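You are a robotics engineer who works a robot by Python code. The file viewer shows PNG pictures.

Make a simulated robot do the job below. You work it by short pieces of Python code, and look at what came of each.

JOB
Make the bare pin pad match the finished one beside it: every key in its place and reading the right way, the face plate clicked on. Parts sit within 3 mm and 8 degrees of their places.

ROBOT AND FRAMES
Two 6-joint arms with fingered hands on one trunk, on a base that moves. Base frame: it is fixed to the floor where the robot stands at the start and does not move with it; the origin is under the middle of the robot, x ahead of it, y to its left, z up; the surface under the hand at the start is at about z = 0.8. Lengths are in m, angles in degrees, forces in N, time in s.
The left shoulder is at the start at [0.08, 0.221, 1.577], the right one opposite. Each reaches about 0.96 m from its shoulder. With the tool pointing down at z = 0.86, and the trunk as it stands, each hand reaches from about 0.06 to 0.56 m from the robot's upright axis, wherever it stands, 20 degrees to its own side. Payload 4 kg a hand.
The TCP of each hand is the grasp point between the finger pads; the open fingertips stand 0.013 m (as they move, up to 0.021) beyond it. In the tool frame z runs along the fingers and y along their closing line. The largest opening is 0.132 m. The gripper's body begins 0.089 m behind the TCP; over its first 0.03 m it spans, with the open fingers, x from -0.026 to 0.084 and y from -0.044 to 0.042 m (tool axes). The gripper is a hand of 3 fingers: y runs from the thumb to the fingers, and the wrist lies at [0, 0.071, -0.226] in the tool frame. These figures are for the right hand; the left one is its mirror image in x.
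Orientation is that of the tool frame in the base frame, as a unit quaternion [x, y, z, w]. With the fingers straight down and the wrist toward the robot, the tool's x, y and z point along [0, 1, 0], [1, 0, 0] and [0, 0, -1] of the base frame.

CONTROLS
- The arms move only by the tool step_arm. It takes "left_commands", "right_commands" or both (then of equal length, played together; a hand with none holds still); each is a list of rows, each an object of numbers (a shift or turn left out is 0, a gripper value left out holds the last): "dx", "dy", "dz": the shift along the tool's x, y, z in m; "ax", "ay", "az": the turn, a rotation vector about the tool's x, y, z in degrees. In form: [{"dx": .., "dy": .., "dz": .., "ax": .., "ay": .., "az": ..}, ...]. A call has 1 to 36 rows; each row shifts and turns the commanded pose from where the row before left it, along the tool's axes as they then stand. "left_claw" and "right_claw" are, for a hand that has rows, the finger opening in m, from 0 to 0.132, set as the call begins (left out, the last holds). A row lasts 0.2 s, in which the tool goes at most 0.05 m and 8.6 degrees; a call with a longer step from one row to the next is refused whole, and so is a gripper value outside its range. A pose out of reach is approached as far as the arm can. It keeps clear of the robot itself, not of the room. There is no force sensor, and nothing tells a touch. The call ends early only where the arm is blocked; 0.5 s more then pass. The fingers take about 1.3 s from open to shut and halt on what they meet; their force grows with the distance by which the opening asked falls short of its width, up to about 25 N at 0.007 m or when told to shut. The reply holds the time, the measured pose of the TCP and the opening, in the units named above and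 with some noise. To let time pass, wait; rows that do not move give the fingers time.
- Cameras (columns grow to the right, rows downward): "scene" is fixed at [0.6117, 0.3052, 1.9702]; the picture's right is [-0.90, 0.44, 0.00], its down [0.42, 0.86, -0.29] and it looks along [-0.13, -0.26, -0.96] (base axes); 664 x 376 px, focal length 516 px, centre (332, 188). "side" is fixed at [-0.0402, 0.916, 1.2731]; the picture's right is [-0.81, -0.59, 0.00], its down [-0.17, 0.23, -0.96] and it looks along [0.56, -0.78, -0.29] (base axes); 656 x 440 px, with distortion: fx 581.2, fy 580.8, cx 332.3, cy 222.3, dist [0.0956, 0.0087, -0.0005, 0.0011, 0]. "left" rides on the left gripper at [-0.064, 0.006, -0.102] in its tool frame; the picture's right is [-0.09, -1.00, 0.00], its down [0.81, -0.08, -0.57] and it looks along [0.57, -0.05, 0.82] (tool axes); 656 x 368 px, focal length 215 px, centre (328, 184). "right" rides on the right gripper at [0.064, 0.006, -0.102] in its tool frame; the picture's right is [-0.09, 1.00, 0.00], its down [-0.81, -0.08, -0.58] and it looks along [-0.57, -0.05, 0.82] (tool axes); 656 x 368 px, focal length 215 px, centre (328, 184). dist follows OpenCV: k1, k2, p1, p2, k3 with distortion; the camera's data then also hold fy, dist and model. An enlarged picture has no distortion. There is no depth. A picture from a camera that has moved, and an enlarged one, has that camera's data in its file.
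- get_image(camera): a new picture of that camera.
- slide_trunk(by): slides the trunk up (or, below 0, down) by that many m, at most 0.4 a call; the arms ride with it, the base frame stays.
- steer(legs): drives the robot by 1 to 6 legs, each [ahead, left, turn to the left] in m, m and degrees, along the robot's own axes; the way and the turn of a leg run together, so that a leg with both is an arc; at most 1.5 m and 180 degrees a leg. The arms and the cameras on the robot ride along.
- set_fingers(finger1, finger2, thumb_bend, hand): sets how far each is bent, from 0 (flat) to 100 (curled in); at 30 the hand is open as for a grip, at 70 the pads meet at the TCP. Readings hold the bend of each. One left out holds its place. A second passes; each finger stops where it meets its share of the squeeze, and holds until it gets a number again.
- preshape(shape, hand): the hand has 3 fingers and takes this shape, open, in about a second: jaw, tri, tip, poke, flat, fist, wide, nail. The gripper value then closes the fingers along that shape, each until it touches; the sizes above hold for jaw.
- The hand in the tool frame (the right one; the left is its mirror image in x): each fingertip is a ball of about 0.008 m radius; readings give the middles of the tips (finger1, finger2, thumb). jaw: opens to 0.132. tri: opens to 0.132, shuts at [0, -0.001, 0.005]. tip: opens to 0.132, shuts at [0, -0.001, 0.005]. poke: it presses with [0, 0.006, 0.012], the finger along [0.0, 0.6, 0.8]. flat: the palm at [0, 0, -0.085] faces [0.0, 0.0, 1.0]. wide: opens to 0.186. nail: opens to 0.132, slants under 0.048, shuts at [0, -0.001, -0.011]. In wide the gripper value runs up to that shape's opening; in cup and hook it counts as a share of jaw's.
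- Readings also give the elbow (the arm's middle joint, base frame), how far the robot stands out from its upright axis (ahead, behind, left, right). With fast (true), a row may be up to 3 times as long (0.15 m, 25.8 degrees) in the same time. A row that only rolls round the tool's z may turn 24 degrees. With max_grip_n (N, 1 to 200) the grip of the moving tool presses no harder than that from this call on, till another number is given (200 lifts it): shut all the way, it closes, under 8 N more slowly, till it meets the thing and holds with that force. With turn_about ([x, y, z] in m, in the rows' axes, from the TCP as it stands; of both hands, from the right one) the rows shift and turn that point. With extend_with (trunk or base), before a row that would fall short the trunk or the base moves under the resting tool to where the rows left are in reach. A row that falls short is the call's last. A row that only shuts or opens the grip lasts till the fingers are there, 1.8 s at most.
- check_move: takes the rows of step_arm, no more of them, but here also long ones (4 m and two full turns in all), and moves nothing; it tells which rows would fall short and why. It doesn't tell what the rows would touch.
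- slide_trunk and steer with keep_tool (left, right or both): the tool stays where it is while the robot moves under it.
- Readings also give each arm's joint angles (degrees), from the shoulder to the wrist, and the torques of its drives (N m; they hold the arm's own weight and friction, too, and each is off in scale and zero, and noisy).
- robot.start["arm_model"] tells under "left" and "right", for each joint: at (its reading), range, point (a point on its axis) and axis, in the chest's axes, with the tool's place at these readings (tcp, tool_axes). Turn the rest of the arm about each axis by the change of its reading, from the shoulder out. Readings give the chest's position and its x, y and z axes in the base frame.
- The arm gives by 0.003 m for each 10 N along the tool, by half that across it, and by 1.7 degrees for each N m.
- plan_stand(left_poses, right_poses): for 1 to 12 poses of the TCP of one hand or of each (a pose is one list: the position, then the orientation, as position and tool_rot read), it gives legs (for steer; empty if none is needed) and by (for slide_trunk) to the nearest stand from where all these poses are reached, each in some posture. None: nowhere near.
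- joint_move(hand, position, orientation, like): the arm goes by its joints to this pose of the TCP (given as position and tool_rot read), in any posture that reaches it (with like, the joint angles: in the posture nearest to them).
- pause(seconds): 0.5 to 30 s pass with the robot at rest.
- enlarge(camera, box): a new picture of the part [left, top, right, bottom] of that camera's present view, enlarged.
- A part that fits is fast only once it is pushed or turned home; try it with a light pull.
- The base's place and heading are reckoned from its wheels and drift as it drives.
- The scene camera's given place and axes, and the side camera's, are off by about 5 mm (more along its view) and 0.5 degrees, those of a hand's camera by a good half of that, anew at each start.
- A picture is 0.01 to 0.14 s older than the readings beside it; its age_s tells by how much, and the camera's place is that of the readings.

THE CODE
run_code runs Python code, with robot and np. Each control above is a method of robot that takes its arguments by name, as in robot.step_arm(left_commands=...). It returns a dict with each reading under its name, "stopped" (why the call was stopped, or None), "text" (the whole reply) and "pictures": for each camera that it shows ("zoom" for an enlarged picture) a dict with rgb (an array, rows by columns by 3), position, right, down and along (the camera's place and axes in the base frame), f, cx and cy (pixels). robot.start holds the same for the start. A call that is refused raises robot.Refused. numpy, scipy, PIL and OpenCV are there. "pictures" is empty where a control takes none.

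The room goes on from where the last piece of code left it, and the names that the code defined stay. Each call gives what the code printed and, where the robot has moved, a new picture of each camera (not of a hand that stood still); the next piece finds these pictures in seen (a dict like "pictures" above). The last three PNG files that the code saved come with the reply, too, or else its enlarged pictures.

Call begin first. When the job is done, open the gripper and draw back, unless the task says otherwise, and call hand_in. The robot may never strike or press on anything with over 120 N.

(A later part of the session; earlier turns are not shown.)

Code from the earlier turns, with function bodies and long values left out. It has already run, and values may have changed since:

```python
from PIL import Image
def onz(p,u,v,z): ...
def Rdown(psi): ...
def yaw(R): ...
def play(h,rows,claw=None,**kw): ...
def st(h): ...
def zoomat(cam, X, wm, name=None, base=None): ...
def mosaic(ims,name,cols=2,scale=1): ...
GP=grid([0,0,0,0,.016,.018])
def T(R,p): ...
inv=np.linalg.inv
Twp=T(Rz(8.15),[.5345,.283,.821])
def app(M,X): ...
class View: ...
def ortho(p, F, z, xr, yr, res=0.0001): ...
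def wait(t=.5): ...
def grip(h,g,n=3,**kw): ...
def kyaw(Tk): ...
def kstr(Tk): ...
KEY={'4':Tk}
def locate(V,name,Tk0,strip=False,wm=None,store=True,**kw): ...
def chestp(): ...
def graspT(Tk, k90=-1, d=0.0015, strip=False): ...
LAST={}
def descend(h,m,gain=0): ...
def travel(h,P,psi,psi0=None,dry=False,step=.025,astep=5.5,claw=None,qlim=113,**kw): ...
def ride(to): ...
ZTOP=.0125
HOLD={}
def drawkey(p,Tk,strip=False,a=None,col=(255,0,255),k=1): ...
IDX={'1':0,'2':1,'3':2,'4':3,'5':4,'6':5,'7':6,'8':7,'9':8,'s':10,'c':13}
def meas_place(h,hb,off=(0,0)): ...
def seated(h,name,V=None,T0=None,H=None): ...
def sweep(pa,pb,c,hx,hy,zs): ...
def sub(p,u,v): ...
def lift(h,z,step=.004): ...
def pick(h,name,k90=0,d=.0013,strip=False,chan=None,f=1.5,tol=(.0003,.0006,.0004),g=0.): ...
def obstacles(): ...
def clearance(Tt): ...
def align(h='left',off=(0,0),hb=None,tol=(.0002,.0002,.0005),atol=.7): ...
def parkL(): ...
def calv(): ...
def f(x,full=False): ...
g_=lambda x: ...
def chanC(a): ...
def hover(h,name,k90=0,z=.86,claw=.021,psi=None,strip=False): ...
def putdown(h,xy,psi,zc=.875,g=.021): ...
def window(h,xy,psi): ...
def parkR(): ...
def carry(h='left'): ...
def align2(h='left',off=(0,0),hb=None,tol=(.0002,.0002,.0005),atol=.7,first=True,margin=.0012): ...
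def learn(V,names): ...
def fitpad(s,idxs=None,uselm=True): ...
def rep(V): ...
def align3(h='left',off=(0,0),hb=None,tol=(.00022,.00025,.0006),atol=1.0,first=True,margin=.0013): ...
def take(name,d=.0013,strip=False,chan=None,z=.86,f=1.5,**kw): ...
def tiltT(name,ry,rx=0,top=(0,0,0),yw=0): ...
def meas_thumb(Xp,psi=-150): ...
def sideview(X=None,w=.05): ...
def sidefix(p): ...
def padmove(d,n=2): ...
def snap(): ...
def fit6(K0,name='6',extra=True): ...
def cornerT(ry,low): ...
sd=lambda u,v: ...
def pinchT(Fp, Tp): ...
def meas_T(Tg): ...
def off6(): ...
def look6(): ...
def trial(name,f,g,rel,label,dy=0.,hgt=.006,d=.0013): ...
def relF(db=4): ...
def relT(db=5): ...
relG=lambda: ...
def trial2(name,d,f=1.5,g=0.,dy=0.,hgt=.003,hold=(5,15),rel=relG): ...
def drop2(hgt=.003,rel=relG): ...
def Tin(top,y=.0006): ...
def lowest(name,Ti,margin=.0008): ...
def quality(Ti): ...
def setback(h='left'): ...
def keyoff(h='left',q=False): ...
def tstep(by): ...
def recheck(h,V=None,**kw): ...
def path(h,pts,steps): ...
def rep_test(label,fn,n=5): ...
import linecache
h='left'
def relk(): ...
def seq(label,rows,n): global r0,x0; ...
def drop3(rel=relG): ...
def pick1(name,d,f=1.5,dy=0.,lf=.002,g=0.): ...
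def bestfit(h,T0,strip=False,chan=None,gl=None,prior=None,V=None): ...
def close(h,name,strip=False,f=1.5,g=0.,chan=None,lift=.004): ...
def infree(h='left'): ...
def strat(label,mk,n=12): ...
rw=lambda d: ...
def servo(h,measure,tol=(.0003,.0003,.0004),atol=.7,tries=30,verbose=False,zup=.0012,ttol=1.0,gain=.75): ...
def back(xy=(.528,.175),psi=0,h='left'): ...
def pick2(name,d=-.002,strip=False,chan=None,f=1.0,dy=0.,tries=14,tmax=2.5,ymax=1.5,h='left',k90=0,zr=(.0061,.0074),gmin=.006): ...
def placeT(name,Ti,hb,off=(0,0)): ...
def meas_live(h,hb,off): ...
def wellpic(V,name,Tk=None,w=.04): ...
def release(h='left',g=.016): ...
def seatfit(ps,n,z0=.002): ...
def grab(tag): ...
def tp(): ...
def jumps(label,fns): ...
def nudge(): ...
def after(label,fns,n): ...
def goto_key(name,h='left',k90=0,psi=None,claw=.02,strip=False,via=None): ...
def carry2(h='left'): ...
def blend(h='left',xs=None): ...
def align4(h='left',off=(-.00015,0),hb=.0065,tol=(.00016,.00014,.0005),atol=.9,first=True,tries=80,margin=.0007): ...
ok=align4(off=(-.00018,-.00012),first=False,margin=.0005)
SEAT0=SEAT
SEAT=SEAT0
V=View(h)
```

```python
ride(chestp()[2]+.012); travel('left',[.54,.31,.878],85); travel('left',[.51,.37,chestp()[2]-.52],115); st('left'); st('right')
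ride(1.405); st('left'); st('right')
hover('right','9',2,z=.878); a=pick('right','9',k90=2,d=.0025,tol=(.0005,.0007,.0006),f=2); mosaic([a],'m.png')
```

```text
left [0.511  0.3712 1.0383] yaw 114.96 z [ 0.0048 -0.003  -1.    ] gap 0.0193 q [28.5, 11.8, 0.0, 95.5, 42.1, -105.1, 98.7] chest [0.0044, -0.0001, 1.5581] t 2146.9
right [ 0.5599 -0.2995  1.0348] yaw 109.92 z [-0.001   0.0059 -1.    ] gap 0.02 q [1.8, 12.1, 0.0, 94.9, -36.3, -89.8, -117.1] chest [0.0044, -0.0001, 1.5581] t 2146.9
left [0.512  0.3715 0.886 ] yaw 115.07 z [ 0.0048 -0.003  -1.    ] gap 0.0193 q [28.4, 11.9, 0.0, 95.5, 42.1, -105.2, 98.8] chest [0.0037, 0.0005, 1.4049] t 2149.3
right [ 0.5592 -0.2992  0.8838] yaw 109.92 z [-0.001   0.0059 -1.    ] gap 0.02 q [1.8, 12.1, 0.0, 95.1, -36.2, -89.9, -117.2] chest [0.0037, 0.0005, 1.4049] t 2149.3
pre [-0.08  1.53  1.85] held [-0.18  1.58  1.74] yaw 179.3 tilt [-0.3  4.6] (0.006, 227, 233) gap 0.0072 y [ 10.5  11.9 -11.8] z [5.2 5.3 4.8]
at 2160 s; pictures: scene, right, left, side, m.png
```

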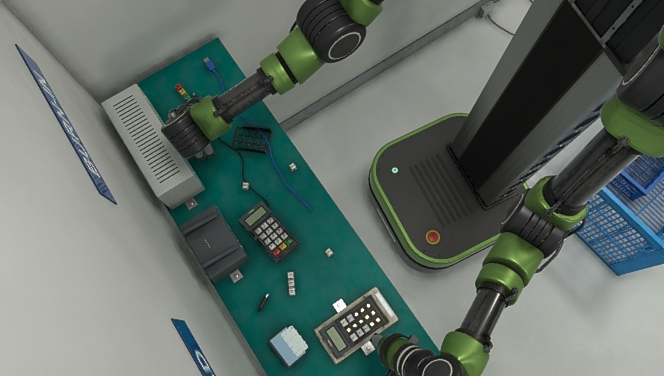

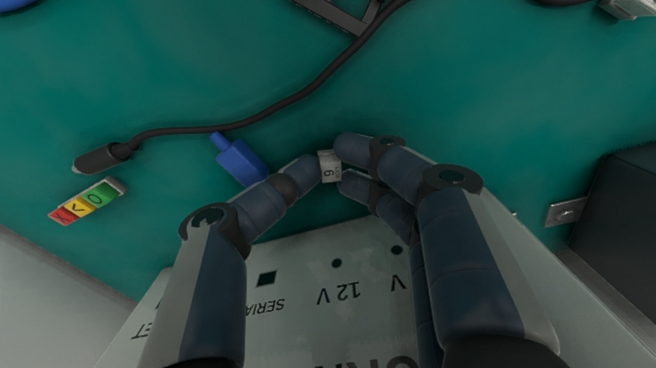

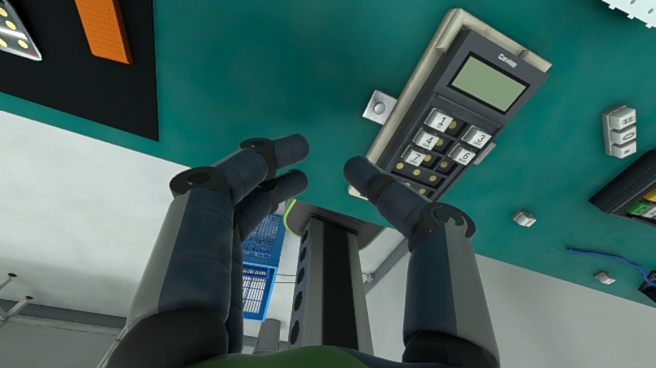

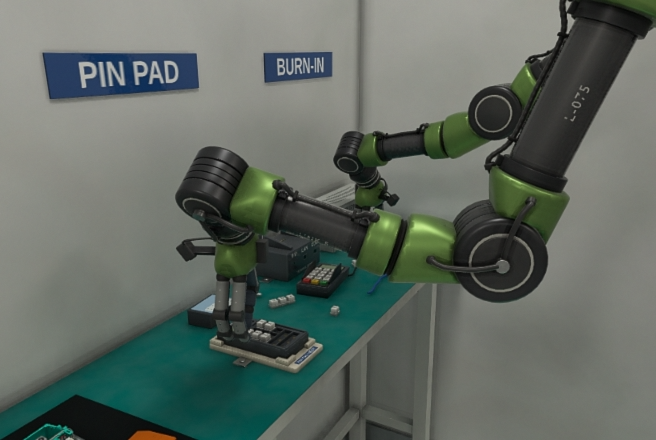

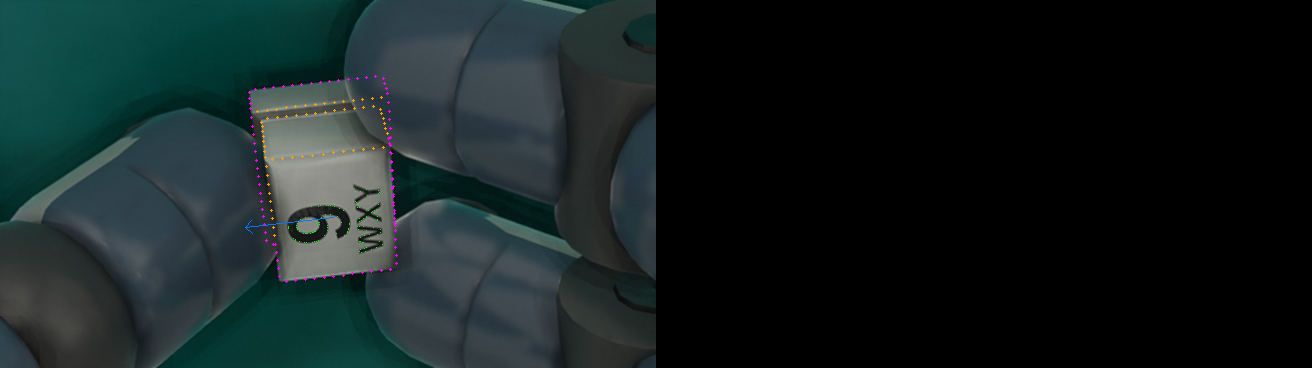

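```python
b9=putdown('right',[.535,.05],112,zc=.878)
hover('right','8',2,z=.878); a=pick('right','8',k90=2,d=.0025,tol=(.0005,.0007,.0006),f=2); mosaic([b9,a],'m.png')
print([(ps,window('right',(.56,.17),ps),window('left',(.56,.17),ps)) for ps in(-120,-100,-80)])
```

```text
in hand: top [-0.28  1.67  1.78] yaw 179.2 tilt 4.7 [-0.4  4.7] (0.017, 225, 233) gap 0.0072
bottom at 0.802074708942378
9 [535.99  50.46 800.3 ] yaw -69.2 tilt [-0. -0.] (0.013, 177, 203)
pre [0.32 1.19 2.12] held [0.11 0.47 2.03] yaw -179.8 tilt [-0.1  3. ] (0.011, 221, 227) gap 0.007 y [ 10.7  11.  -13.1] z [4.9 4.4 4. ]
[(-120, (0.5, 0.68), (0.5, 0.77)), (-100, (0.5, 0.66), (0.5, 0.75)), (-80, (0.5, 0.63), (0.54, 0.73))]
at 2187 s; pictures: scene, right, side, m.png
```

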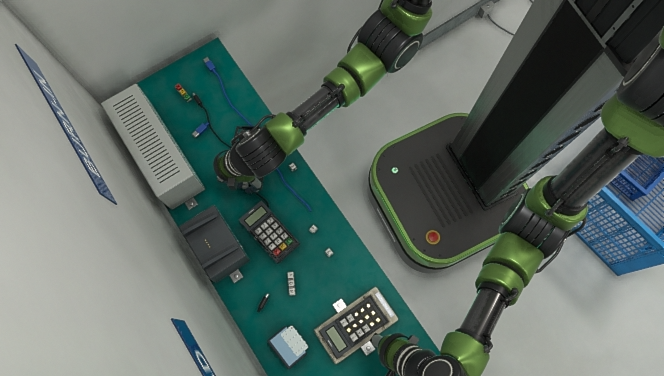

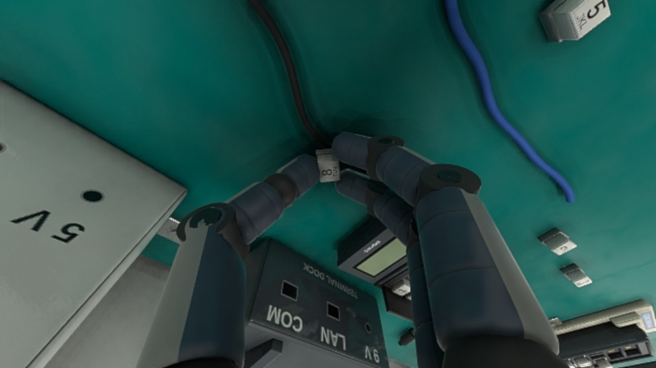

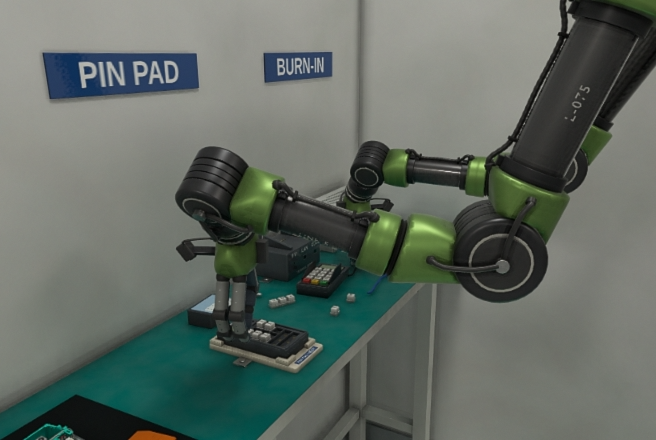

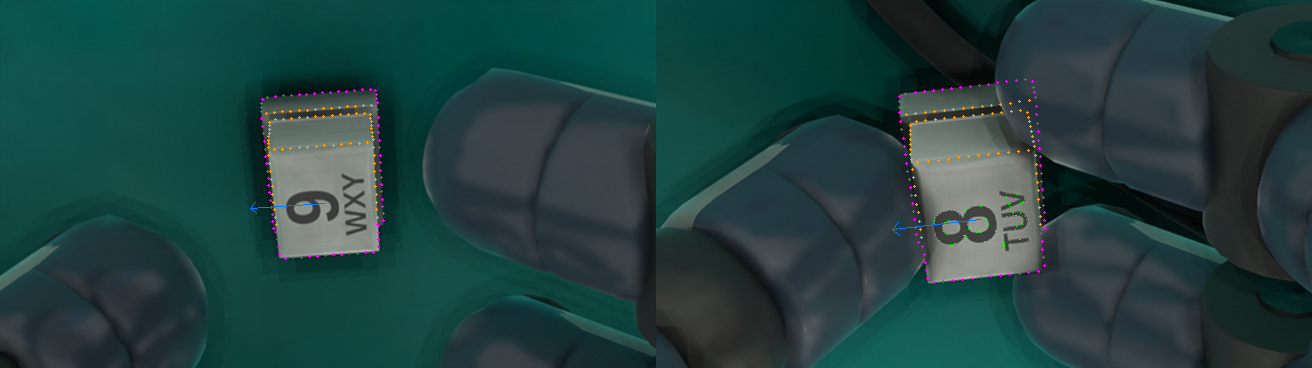

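```python
b8=putdown('right',[.503,-.025],112,zc=.878)
travel('right',[.655,-.405,.88],110,claw=.08); wait(); V=View('right',False)
Tk,a=locate(V,'c',KEY['c'],True,chan=chanC,ranges=(.003,.002,.001,.0005,.0003))
p=V.z(app(KEY['c'],[0,0,.005]),.16); o=ortho(p,KEY['c'],.004,(-.05,.05),(-.06,.06),2e-4)
mosaic([b8,a,p['rgb'],o],'m.png')
```

```text
in hand: top [0.09 0.6  2.05] yaw 179.1 tilt 5.0 [-0.3  5. ] (0.014, 239, 248) gap 0.007
bottom at 0.7998083752636147
8 [502.2  -24.56 800.3 ] yaw -67.5 tilt [ 0. -0.] (0.03, 230, 231)
c [ 675.02 -408.83  800.3 ] yaw -166.0 tilt [0. 0.] (0.037, 291, 317)
at 2205 s; pictures: scene, right, side, m.png
```

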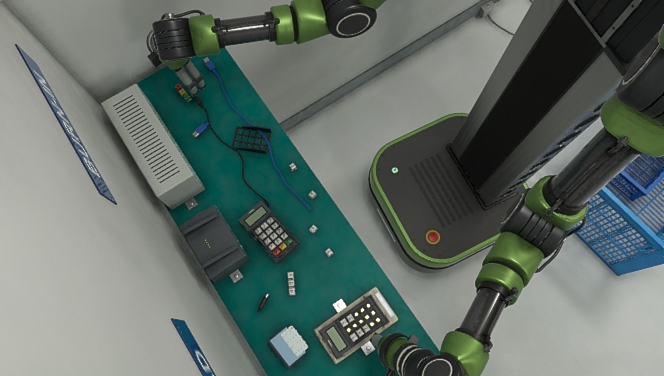

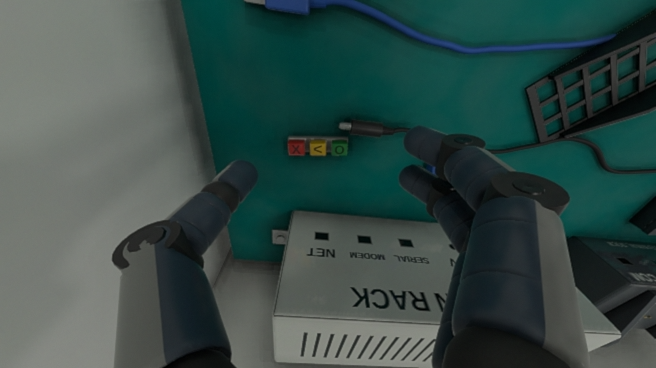

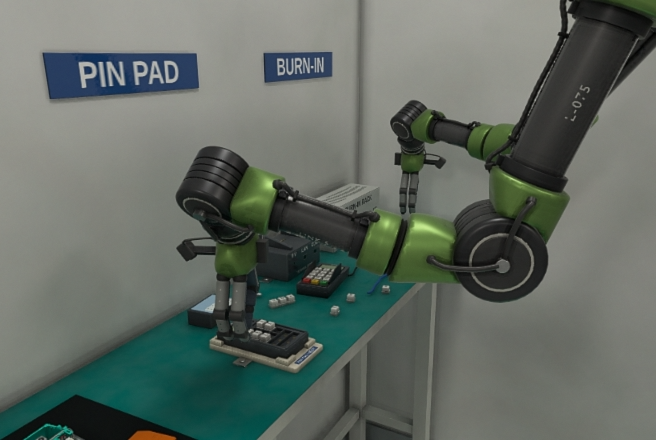

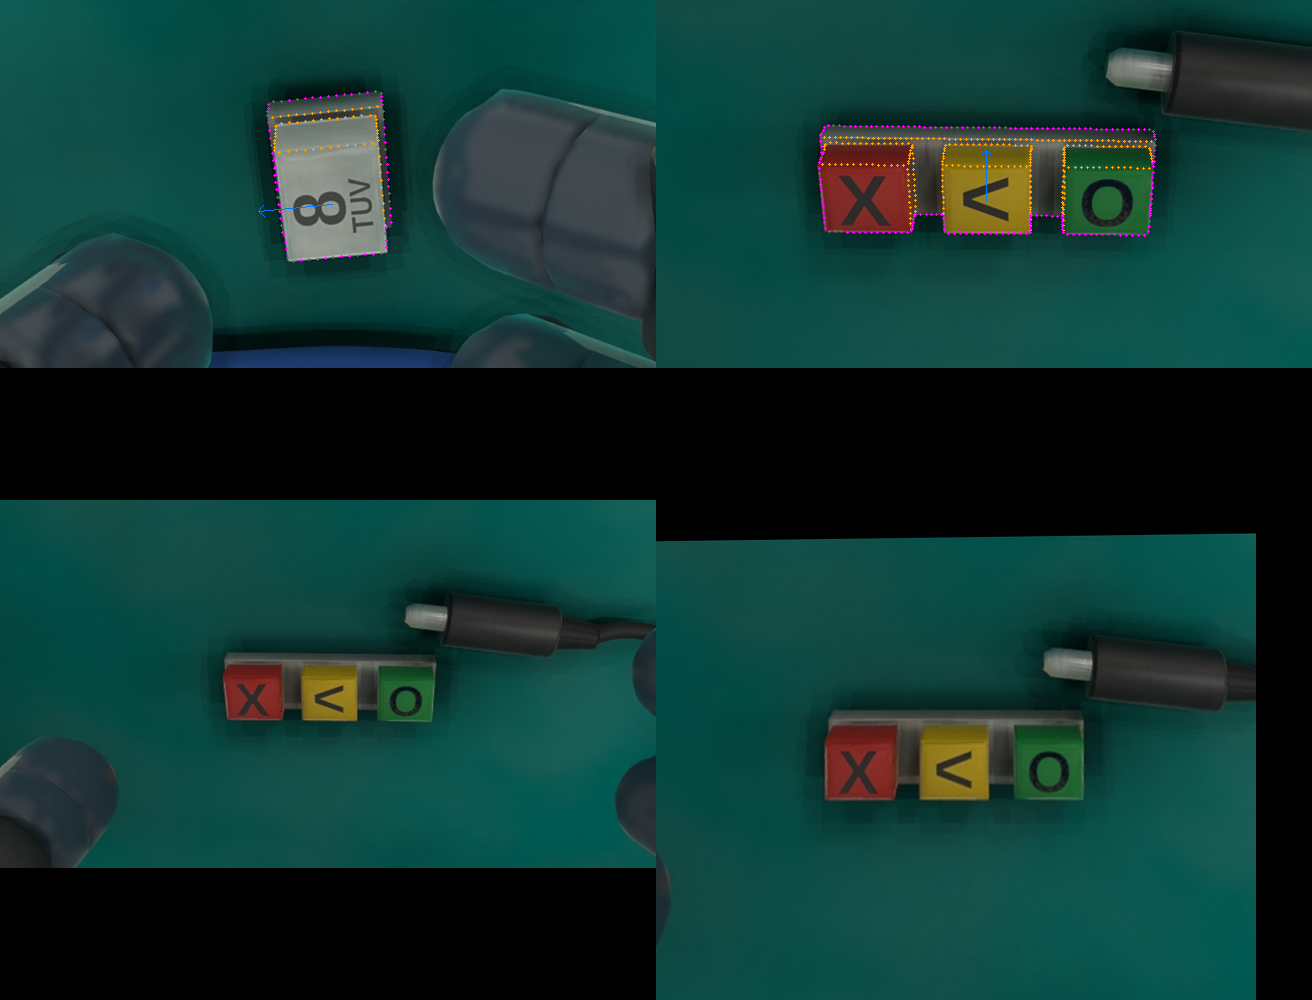

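```python
travel('right',[.52,-.36,.88],110,claw=.021); ride(1.47); lift('right',.90,.02)
print(travel('right',[.52,-.36,.89],-140,dry=True))
travel('right',[.52,-.36,.89],-30) if False else None
```

```text
(array([ 0.,  0.,  0.,  0.,  0.,  0.,  0.,  0.,  0.,  0.,  1.,  5.,  9., 12., 15., 18., 21., 24., 24., 27., 27., 27., 30., 30., 30., 30., 27., 27., 27., 24.,
       24., 21., 18., 15., 12.,  8.,  4.,  0.,  0.,  0.,  0.,  0.,  0.,  0.,  0.,  0.,  0.]), array([ 25.,   7.,   0.,  91.,  36., -81., 114.]))
at 2210 s; pictures: scene, right, left, side
```

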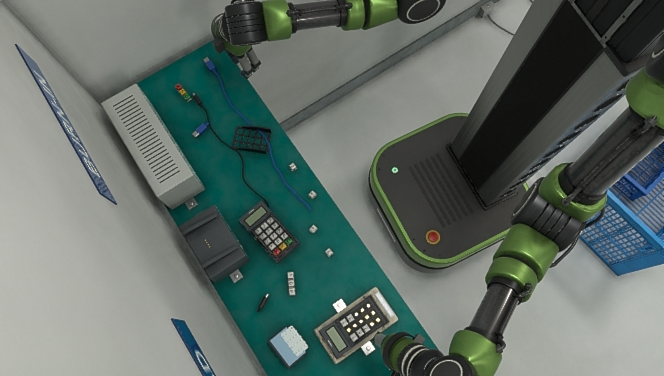

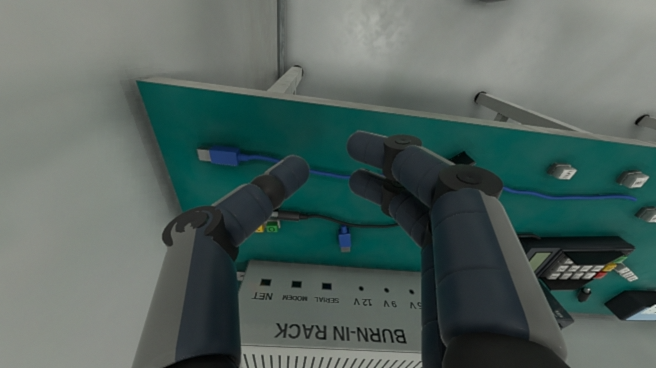

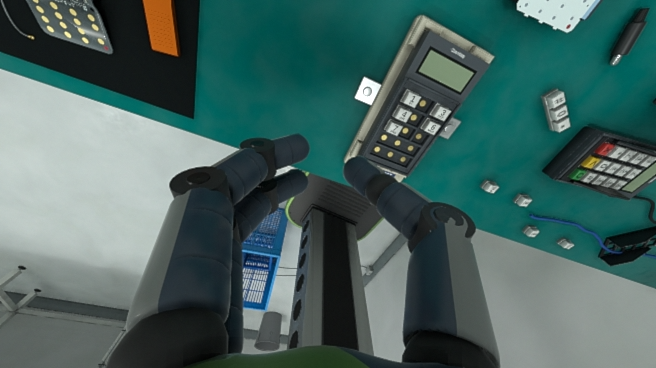

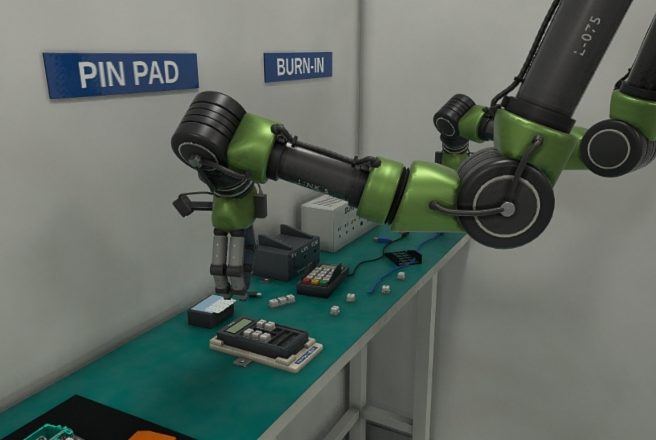

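```python
pr=seen['right']; print([np.round(onz(pr,u,v,.80),3) for u,v in((136,81),(178,215))], [np.round(onz(pr,u,v,0),3) for u,v in((281,10),(283,85))])
S=seen['scene']; print([np.round(onz(S,u,v,.80),3) for u,v in((215,38),(101,102))],[np.round(onz(S,u,v,0.0),3) for u,v in((300,145),(460,40))])
```

```text
[array([ 0.535, -0.528,  0.8  ]), array([ 0.694, -0.514,  0.8  ])] [array([ 0.437, -0.556,  0.   ]), array([ 0.687, -0.513,  0.   ])]
[array([ 0.547, -0.514,  0.8  ]), array([ 0.872, -0.47 ,  0.8  ])] [array([ 0.383, -0.456,  0.   ]), array([-0.454, -0.593,  0.   ])]
at 2210 s; pictures: none, as the robot has not moved
```

```python
print([np.round(onz(pr,u,v,.80),3) for u,v in((246,260),(405,272))])
travel('right',[.52,-.33,.90],110); travel('right',[.52,-.33,.89],-20,dry=True) if False else None
travel('right',[.53,-.33,.89],-150); st('right')
travel('right',[.655,-.385,.88],-166); wait(); st('right')
ps,_=zoomat('scene',[.68,-.45,.95],.35); pd,_=zoomat('side',[.68,-.45,.93],.4); mosaic([ps['rgb'],pd['rgb']],'m.png')
```

```text
[array([ 0.769, -0.425,  0.8  ]), array([ 0.736, -0.172,  0.8  ])]
right [ 0.5317 -0.3306  0.8895] yaw -150.26 z [ 0.0007 -0.0027 -1.    ] gap 0.0221 q [20.4, 4.8, 0.0, 94.5, 30.9, -73.4, 127.8] chest [0.0026, 0.0002, 1.47] t 2221.9
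right [ 0.6559 -0.3855  0.8801] yaw -166.03 z [ 0.0035 -0.0053 -1.    ] gap 0.0221 q [19.8, 24.9, 0.0, 65.0, 25.0, -57.4, 138.6] chest [0.0032, -0.0, 1.47] t 2225.0
at 2225 s; pictures: scene, right, side, m.png
```

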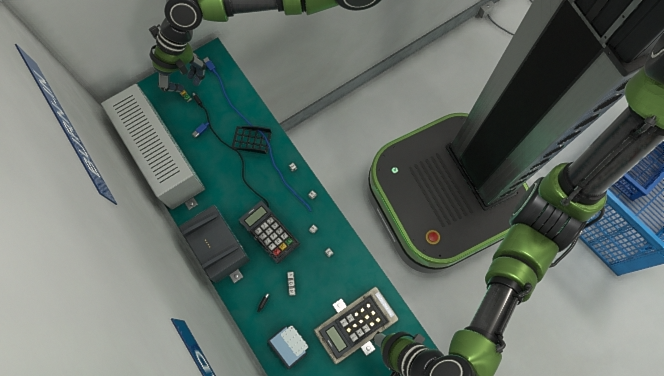

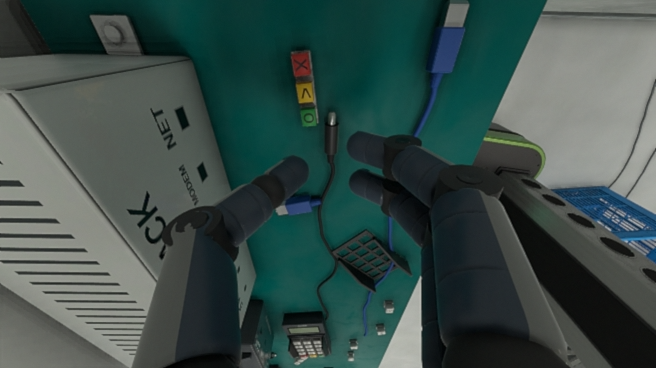

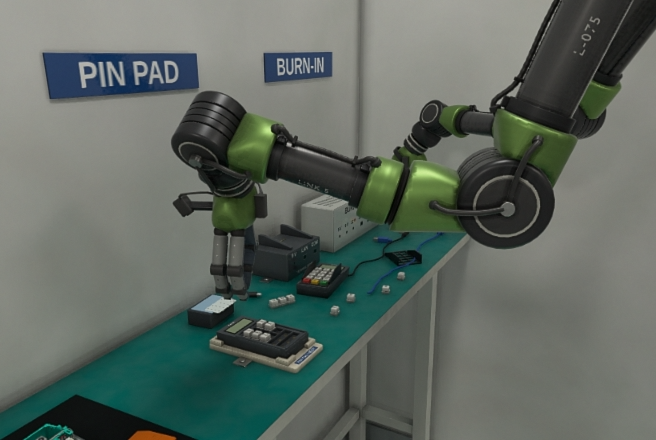

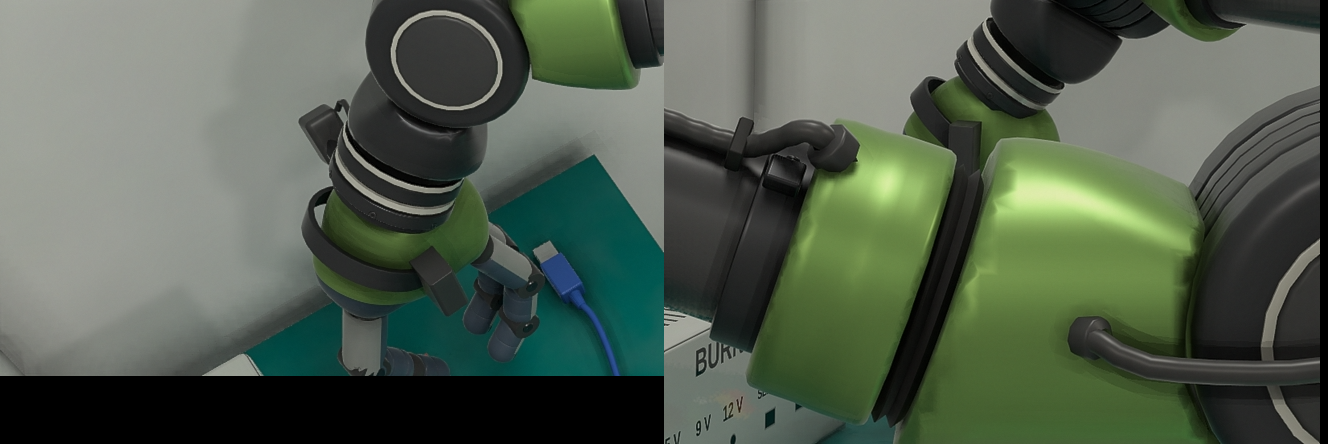

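```python
pr=seen['right']; print([np.round(onz(pr,u,v,.80),3) for u,v in((29,2),(50,52))],np.round(onz(seen['scene'],183.5,93.5,.81),3))
def graspT(Tk,k90=-1,d=.0015,strip=False):
    yk=.0017 if k90%2 else .0011
    R=Rdown(kyaw(Tk)+90*k90); p=app(Tk,[0,SHIFT[0],.0123-d+.0048])-R[:,1]*yk
    return T(R,p)
SHIFT=[.006]
G=graspT(KEY['c'],0); print(G[:3,3],app(G,[[.084,.02,-.1],[.084,-.02,-.1],[.084,-.044,-.1]]))
travel('right',np.r_[G[:2,3],.878],-166); lift('right',.835,.008); wait(); st('right')
V=View('right',False); Tk,a=locate(V,'c',KEY['c'],True,chan=chanC,ranges=(.003,.002,.001,.0005,.0003))
ps,_=zoomat('scene',[.68,-.45,.92],.35); mosaic([a,ps['rgb']],'m.png')
```

```text
[array([ 0.859, -0.435,  0.8  ]), array([ 0.861, -0.407,  0.8  ])] [ 0.678 -0.395  0.81 ]
[ 0.6775 -0.4144  0.8159] [[ 0.6784 -0.5007  0.9159]
 [ 0.7172 -0.4911  0.9159]
 [ 0.7405 -0.4853  0.9159]]
right [ 0.678  -0.4144  0.8351] yaw -165.87 z [-0.0012 -0.0016 -1.    ] gap 0.0221 q [21.8, 34.4, 0.0, 41.9, 31.1, -46.5, 128.4] chest [0.0039, -0.0002, 1.4682] t 2228.9
c [ 675.23 -409.19  800.3 ] yaw -165.9 tilt [0. 0.] (0.038, 304, 334)
at 2229 s; pictures: scene, right, side, m.png
```

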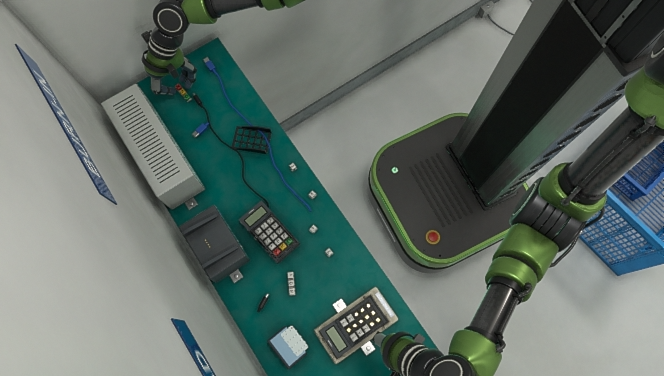

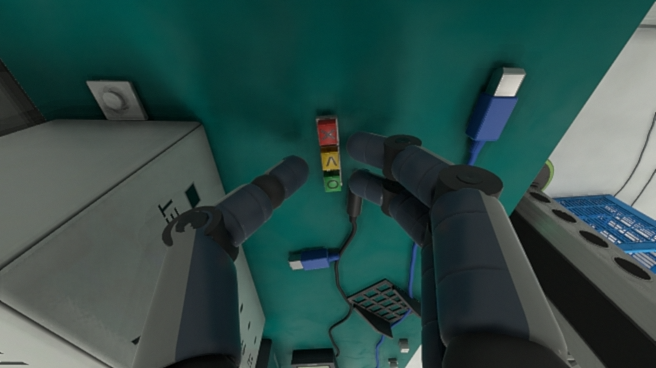

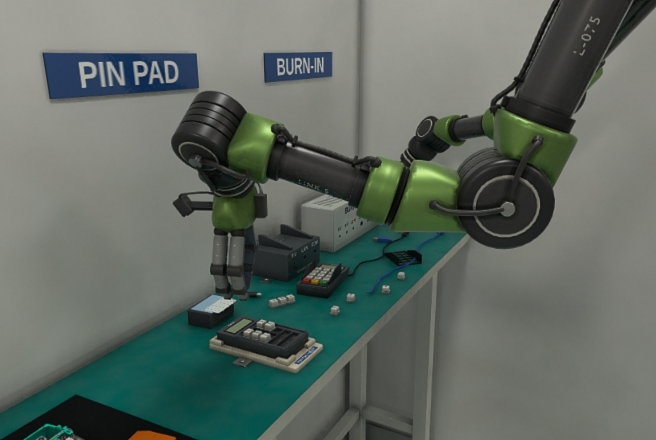

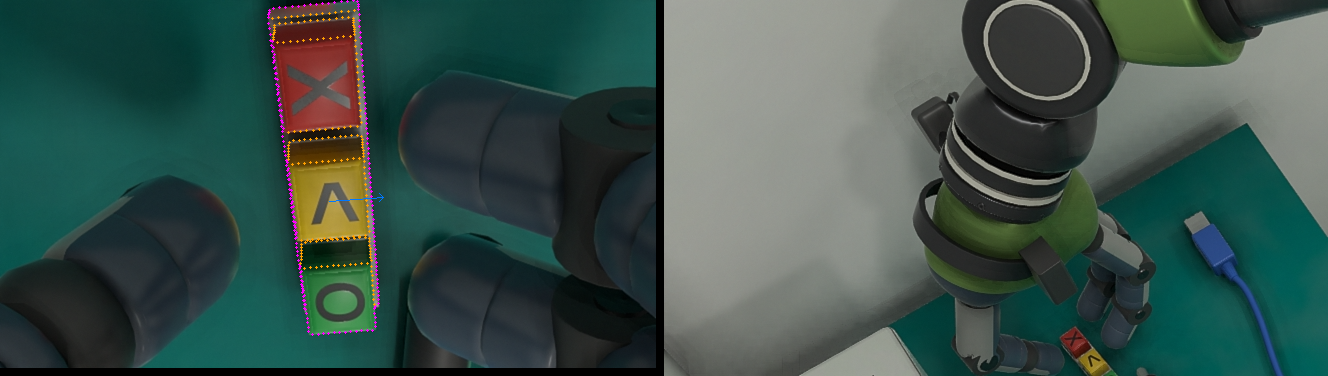

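```python
def graspT(Tk,k90=-1,d=.0015,strip=False):
    yk=-.0003 if strip else (.0017 if k90%2 else .0011)
    R=Rdown(kyaw(Tk)+90*k90); p=app(Tk,[0,SHIFT[0] if strip else 0,.0123-d+.0048])-R[:,1]*yk
    return T(R,p)
a=pick('right','c',k90=0,d=.002,strip=True,chan=chanC,tol=(.0006,.0006,.0006),f=2.5); mosaic([a],'m.png')
```

```text
pre [-6.33 -0.36  3.07] held [-6.29  0.3   3.05] yaw 3.1 tilt [-1.2  1.8] (0.014, 416, 460) gap 0.0078 y [ 10.9  12.7 -12.7] z [4.9 5.1 4.6]
at 2236 s; pictures: scene, right, side, m.png
```

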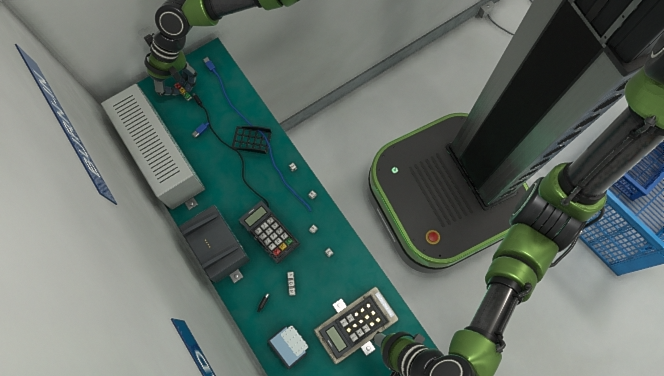

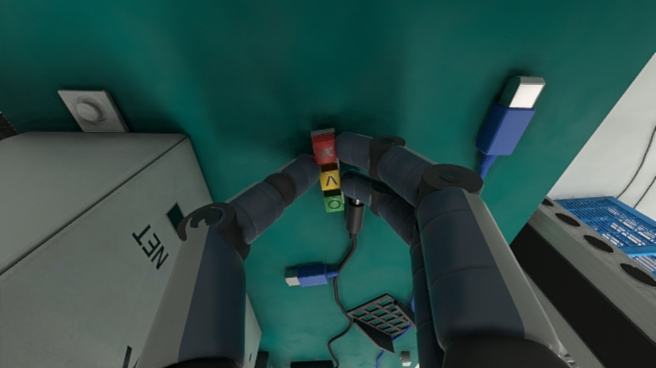

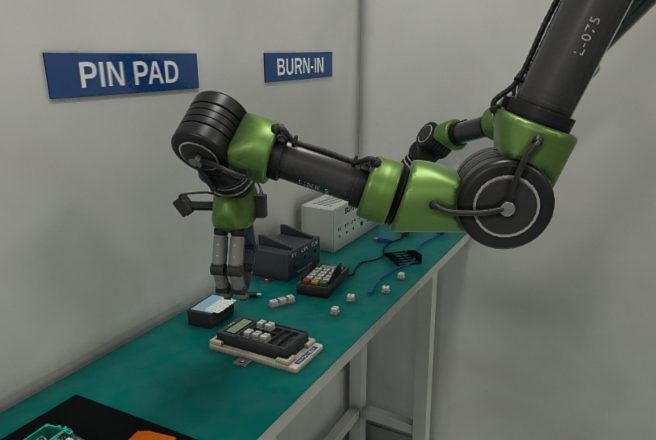

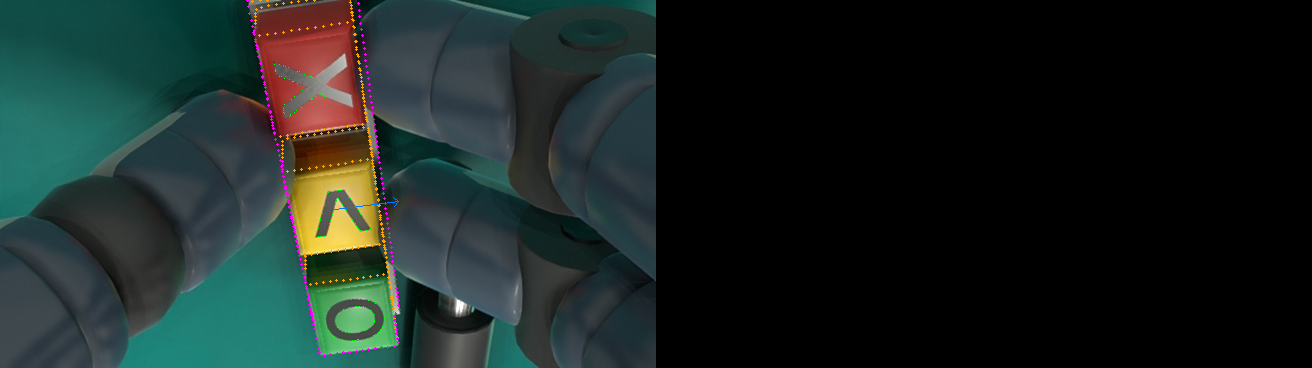

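```python
lift('right',.882,.008); travel('right',[.60,-.30,.882],-140,step=.02)
bc=putdown('right',[.553,.172],-102,zc=.882)
travel('right',[.54,-.30,chestp()[2]-.52],-120); st('right'); mosaic([bc],'m.png')
```

```text
in hand: top [-6.22  0.18  3.01] yaw 2.9 tilt 1.9 [-0.5  1.8] (0.022, 414, 476) gap 0.0079
bottom at 0.801243687668725
c [547.43 174.02 800.3 ] yaw -99.9 tilt [0. 0.] (0.039, 337, 343)
right [ 0.5419 -0.3004  0.9485] yaw -120.02 z [-0.0058  0.0016 -1.    ] gap 0.0194 q [18.4, 11.1, 0.0, 96.3, 39.2, -96.3, 110.1] chest [0.0034, -0.0004, 1.4683] t 2260.8
at 2261 s; pictures: scene, right, side, m.png
```

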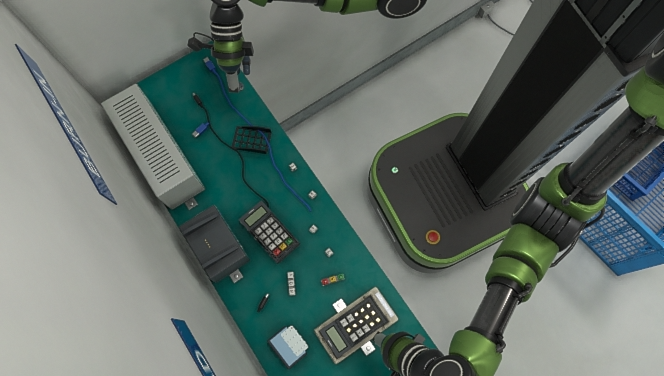

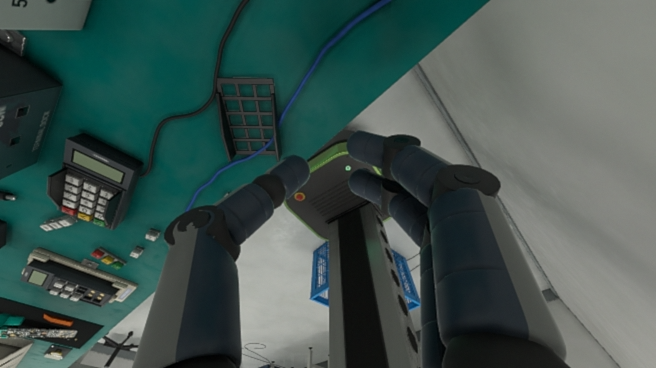

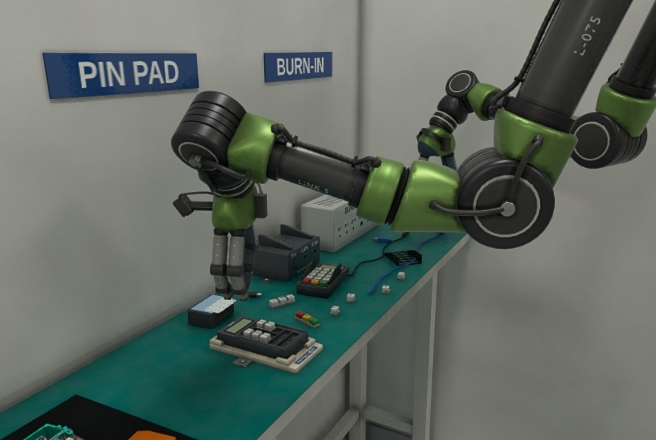

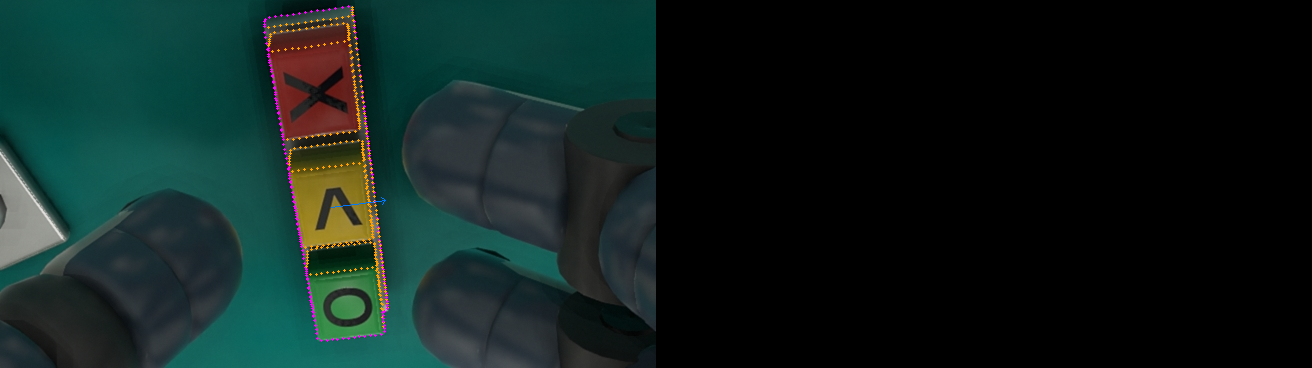

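```python
SHIFT=[0.]; h='left'
def fetch(name,**kw):
    ok=pick2(name,**kw); print(ok)
    if ok:
        xf=app(infree(),[0,0,.0123])[0]; blend(xs=[xf]); carry2(); keyoff()
    return ok
ride(1.53); travel(h,[.54,.31,.885],85); travel(h,[.53,.2,.885],-55,claw=.02)
goto_key('9'); fetch('9')
```

```text
window (0.62, 0.7) 0.6649999999999999
9 [536.22  51.21 800.3 ] yaw -68.6 tilt [-0. -0.] (0.021, 197, 197)
pre [0.04 1.09 6.5 ] held [0.08 1.99 6.44] yaw 0.2 tilt [-0.2  0.3] (0.01, 208, 217) gap 0.0058 y [ 13.1  13.9 -10.6] z [4.4 5.1 4.4]
9 [535.38  50.2  800.3 ] yaw -69.2 tilt [-0.  0.] (0.019, 234, 235)
pre [0.26 0.87 6.44] held [-0.01  1.35  6.36] yaw 5.5 tilt [1.1 3.3] (0.01, 200, 201) gap 0.0037 y [ 11.8  11.6 -11.3] z [6.6 5.7 4.1]
9 [534.95  51.62 800.3 ] yaw -67.0 tilt [-0. -0.] (0.028, 194, 207)
pre [0.24 1.   6.84] held [0.72 0.52 6.83] yaw 1.9 tilt [-0.4 -4.8] (0.01, 233, 242) gap 0.0074 y [ 10.8  12.2 -13.4] z [5.1 4.9 3.3]
9 [535.74  50.99 800.3 ] yaw -62.3 tilt [-0. -0.] (0.036, 186, 207)
pre [-0.12  1.34  7.15] held [-0.27  1.24  7.24] yaw -0.1 tilt [0.3 2.2] (0.009, 223, 233) gap 0.0058 y [ 12.7  12.3 -12. ] z [5.3 6.2 4. ]
9 [535.82  52.12 800.3 ] yaw -63.2 tilt [-0. -0.] (0.048, 238, 238)
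pre [-0.2   1.19  6.88] held [-0.2   0.16  6.8 ] yaw -1.1 tilt [ 0.6 -3.2] (0.009, 231, 239) gap 0.0044 y [ 10.9  11.  -13.5] z [6.3 5.8 3.8]
9 [535.58  50.66 800.3 ] yaw -66.2 tilt [ 0. -0.] (0.025, 219, 220)
pre [0.01 1.08 6.52] held [ 0.32 -0.41  6.38] yaw -2.2 tilt [-3.  -0.5] (0.011, 234, 240) gap 0.0083 y [ 10.1  10.6 -14.1] z [6.5 4.9 4.5]
9 [535.77  52.62 800.3 ] yaw -66.9 tilt [-0. -0.] (0.044, 237, 238)
pre [0.28 1.04 6.65] held [-0.2   0.17  6.82] yaw 5.3 tilt [-0.5 -2.6] (0.014, 221, 232) gap 0.0064 y [ 10.7  10.9 -13.1] z [5.1 6.  4.1]
9 [534.64  53.15 800.3 ] yaw -63.6 tilt [-0. -0.] (0.029, 201, 206)
pre [-0.15  1.05  6.98] held [-0.86  0.29  7.06] yaw 0.4 tilt [-2.3 -2.2] (0.011, 235, 236) gap 0.0056 y [ 12.   10.8 -12.6] z [6.7 5.5 4.6]
9 [533.08  54.38 800.3 ] yaw -64.9 tilt [-0.  0.] (0.038, 245, 247)
pre [-0.1   0.86  6.8 ] held [-0.52  0.95  6.76] yaw 0.4 tilt [-0.7 -0.8] (0.009, 209, 216) gap 0.004 y [ 11.5  10.8 -11.8] z [5.4 6.1 4.5]
9 [531.59  53.25 800.3 ] yaw -67.0 tilt [-0. -0.] (0.014, 247, 249)
pre [0.12 1.21 6.68] held [0.36 0.18 6.68] yaw -1.3 tilt [1.9 3.5] (0.059, 97, 246) gap 0.0076 y [  9.6   9.6 -14.9] z [5.1 4.9 3.9]
9 [533.17  54.59 800.3 ] yaw -64.8 tilt [-0. -0.] (0.014, 195, 206)
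pre [-0.2   1.21  6.78] held [ 0.25 -0.22  6.76] yaw -3.9 tilt [ 0.2 -2.7] (0.009, 225, 234) gap 0.0061 y [ 10.   11.8 -13.3] z [5.7 4.3 3.9]
9 [531.95  56.   800.3 ] yaw -65.9 tilt [-0.  0.] (0.025, 246, 247)
pre [-0.23  0.97  6.52] held [ 0.06 -0.36  6.34] yaw -1.3 tilt [-0.3 -5.4] (0.015, 202, 203) gap 0.0052 y [  9.   10.  -13.1] z [6.3 4.7 3.8]
9 [532.76  55.16 800.3 ] yaw -66.4 tilt [-0.  0.] (0.029, 237, 237)
pre [-0.24  1.02  6.42] held [0.14 1.45 6.3 ] yaw -6.8 tilt [2.3 1.9] (0.01, 234, 237) gap 0.006 y [ 11.3  12.1 -12. ] z [6.  4.7 4. ]
9 [533.48  55.23 800.3 ] yaw -71.2 tilt [-0.  0.] (0.031, 218, 220)
pre [0.16 1.23 6.7 ] held [0.56 1.18 6.55] yaw -1.1 tilt [1.8 1.6] (0.013, 217, 233) gap 0.006 y [ 11.6  12.1 -12.7] z [5.6 5.6 3.7]
9 [532.31  54.29 800.3 ] yaw -69.9 tilt [-0.  0.] (0.022, 211, 234)
False
at 2524 s; pictures: scene, right, left, side, 7304_zoom.png, 7309_zoom.png, 7316_zoom.png
```

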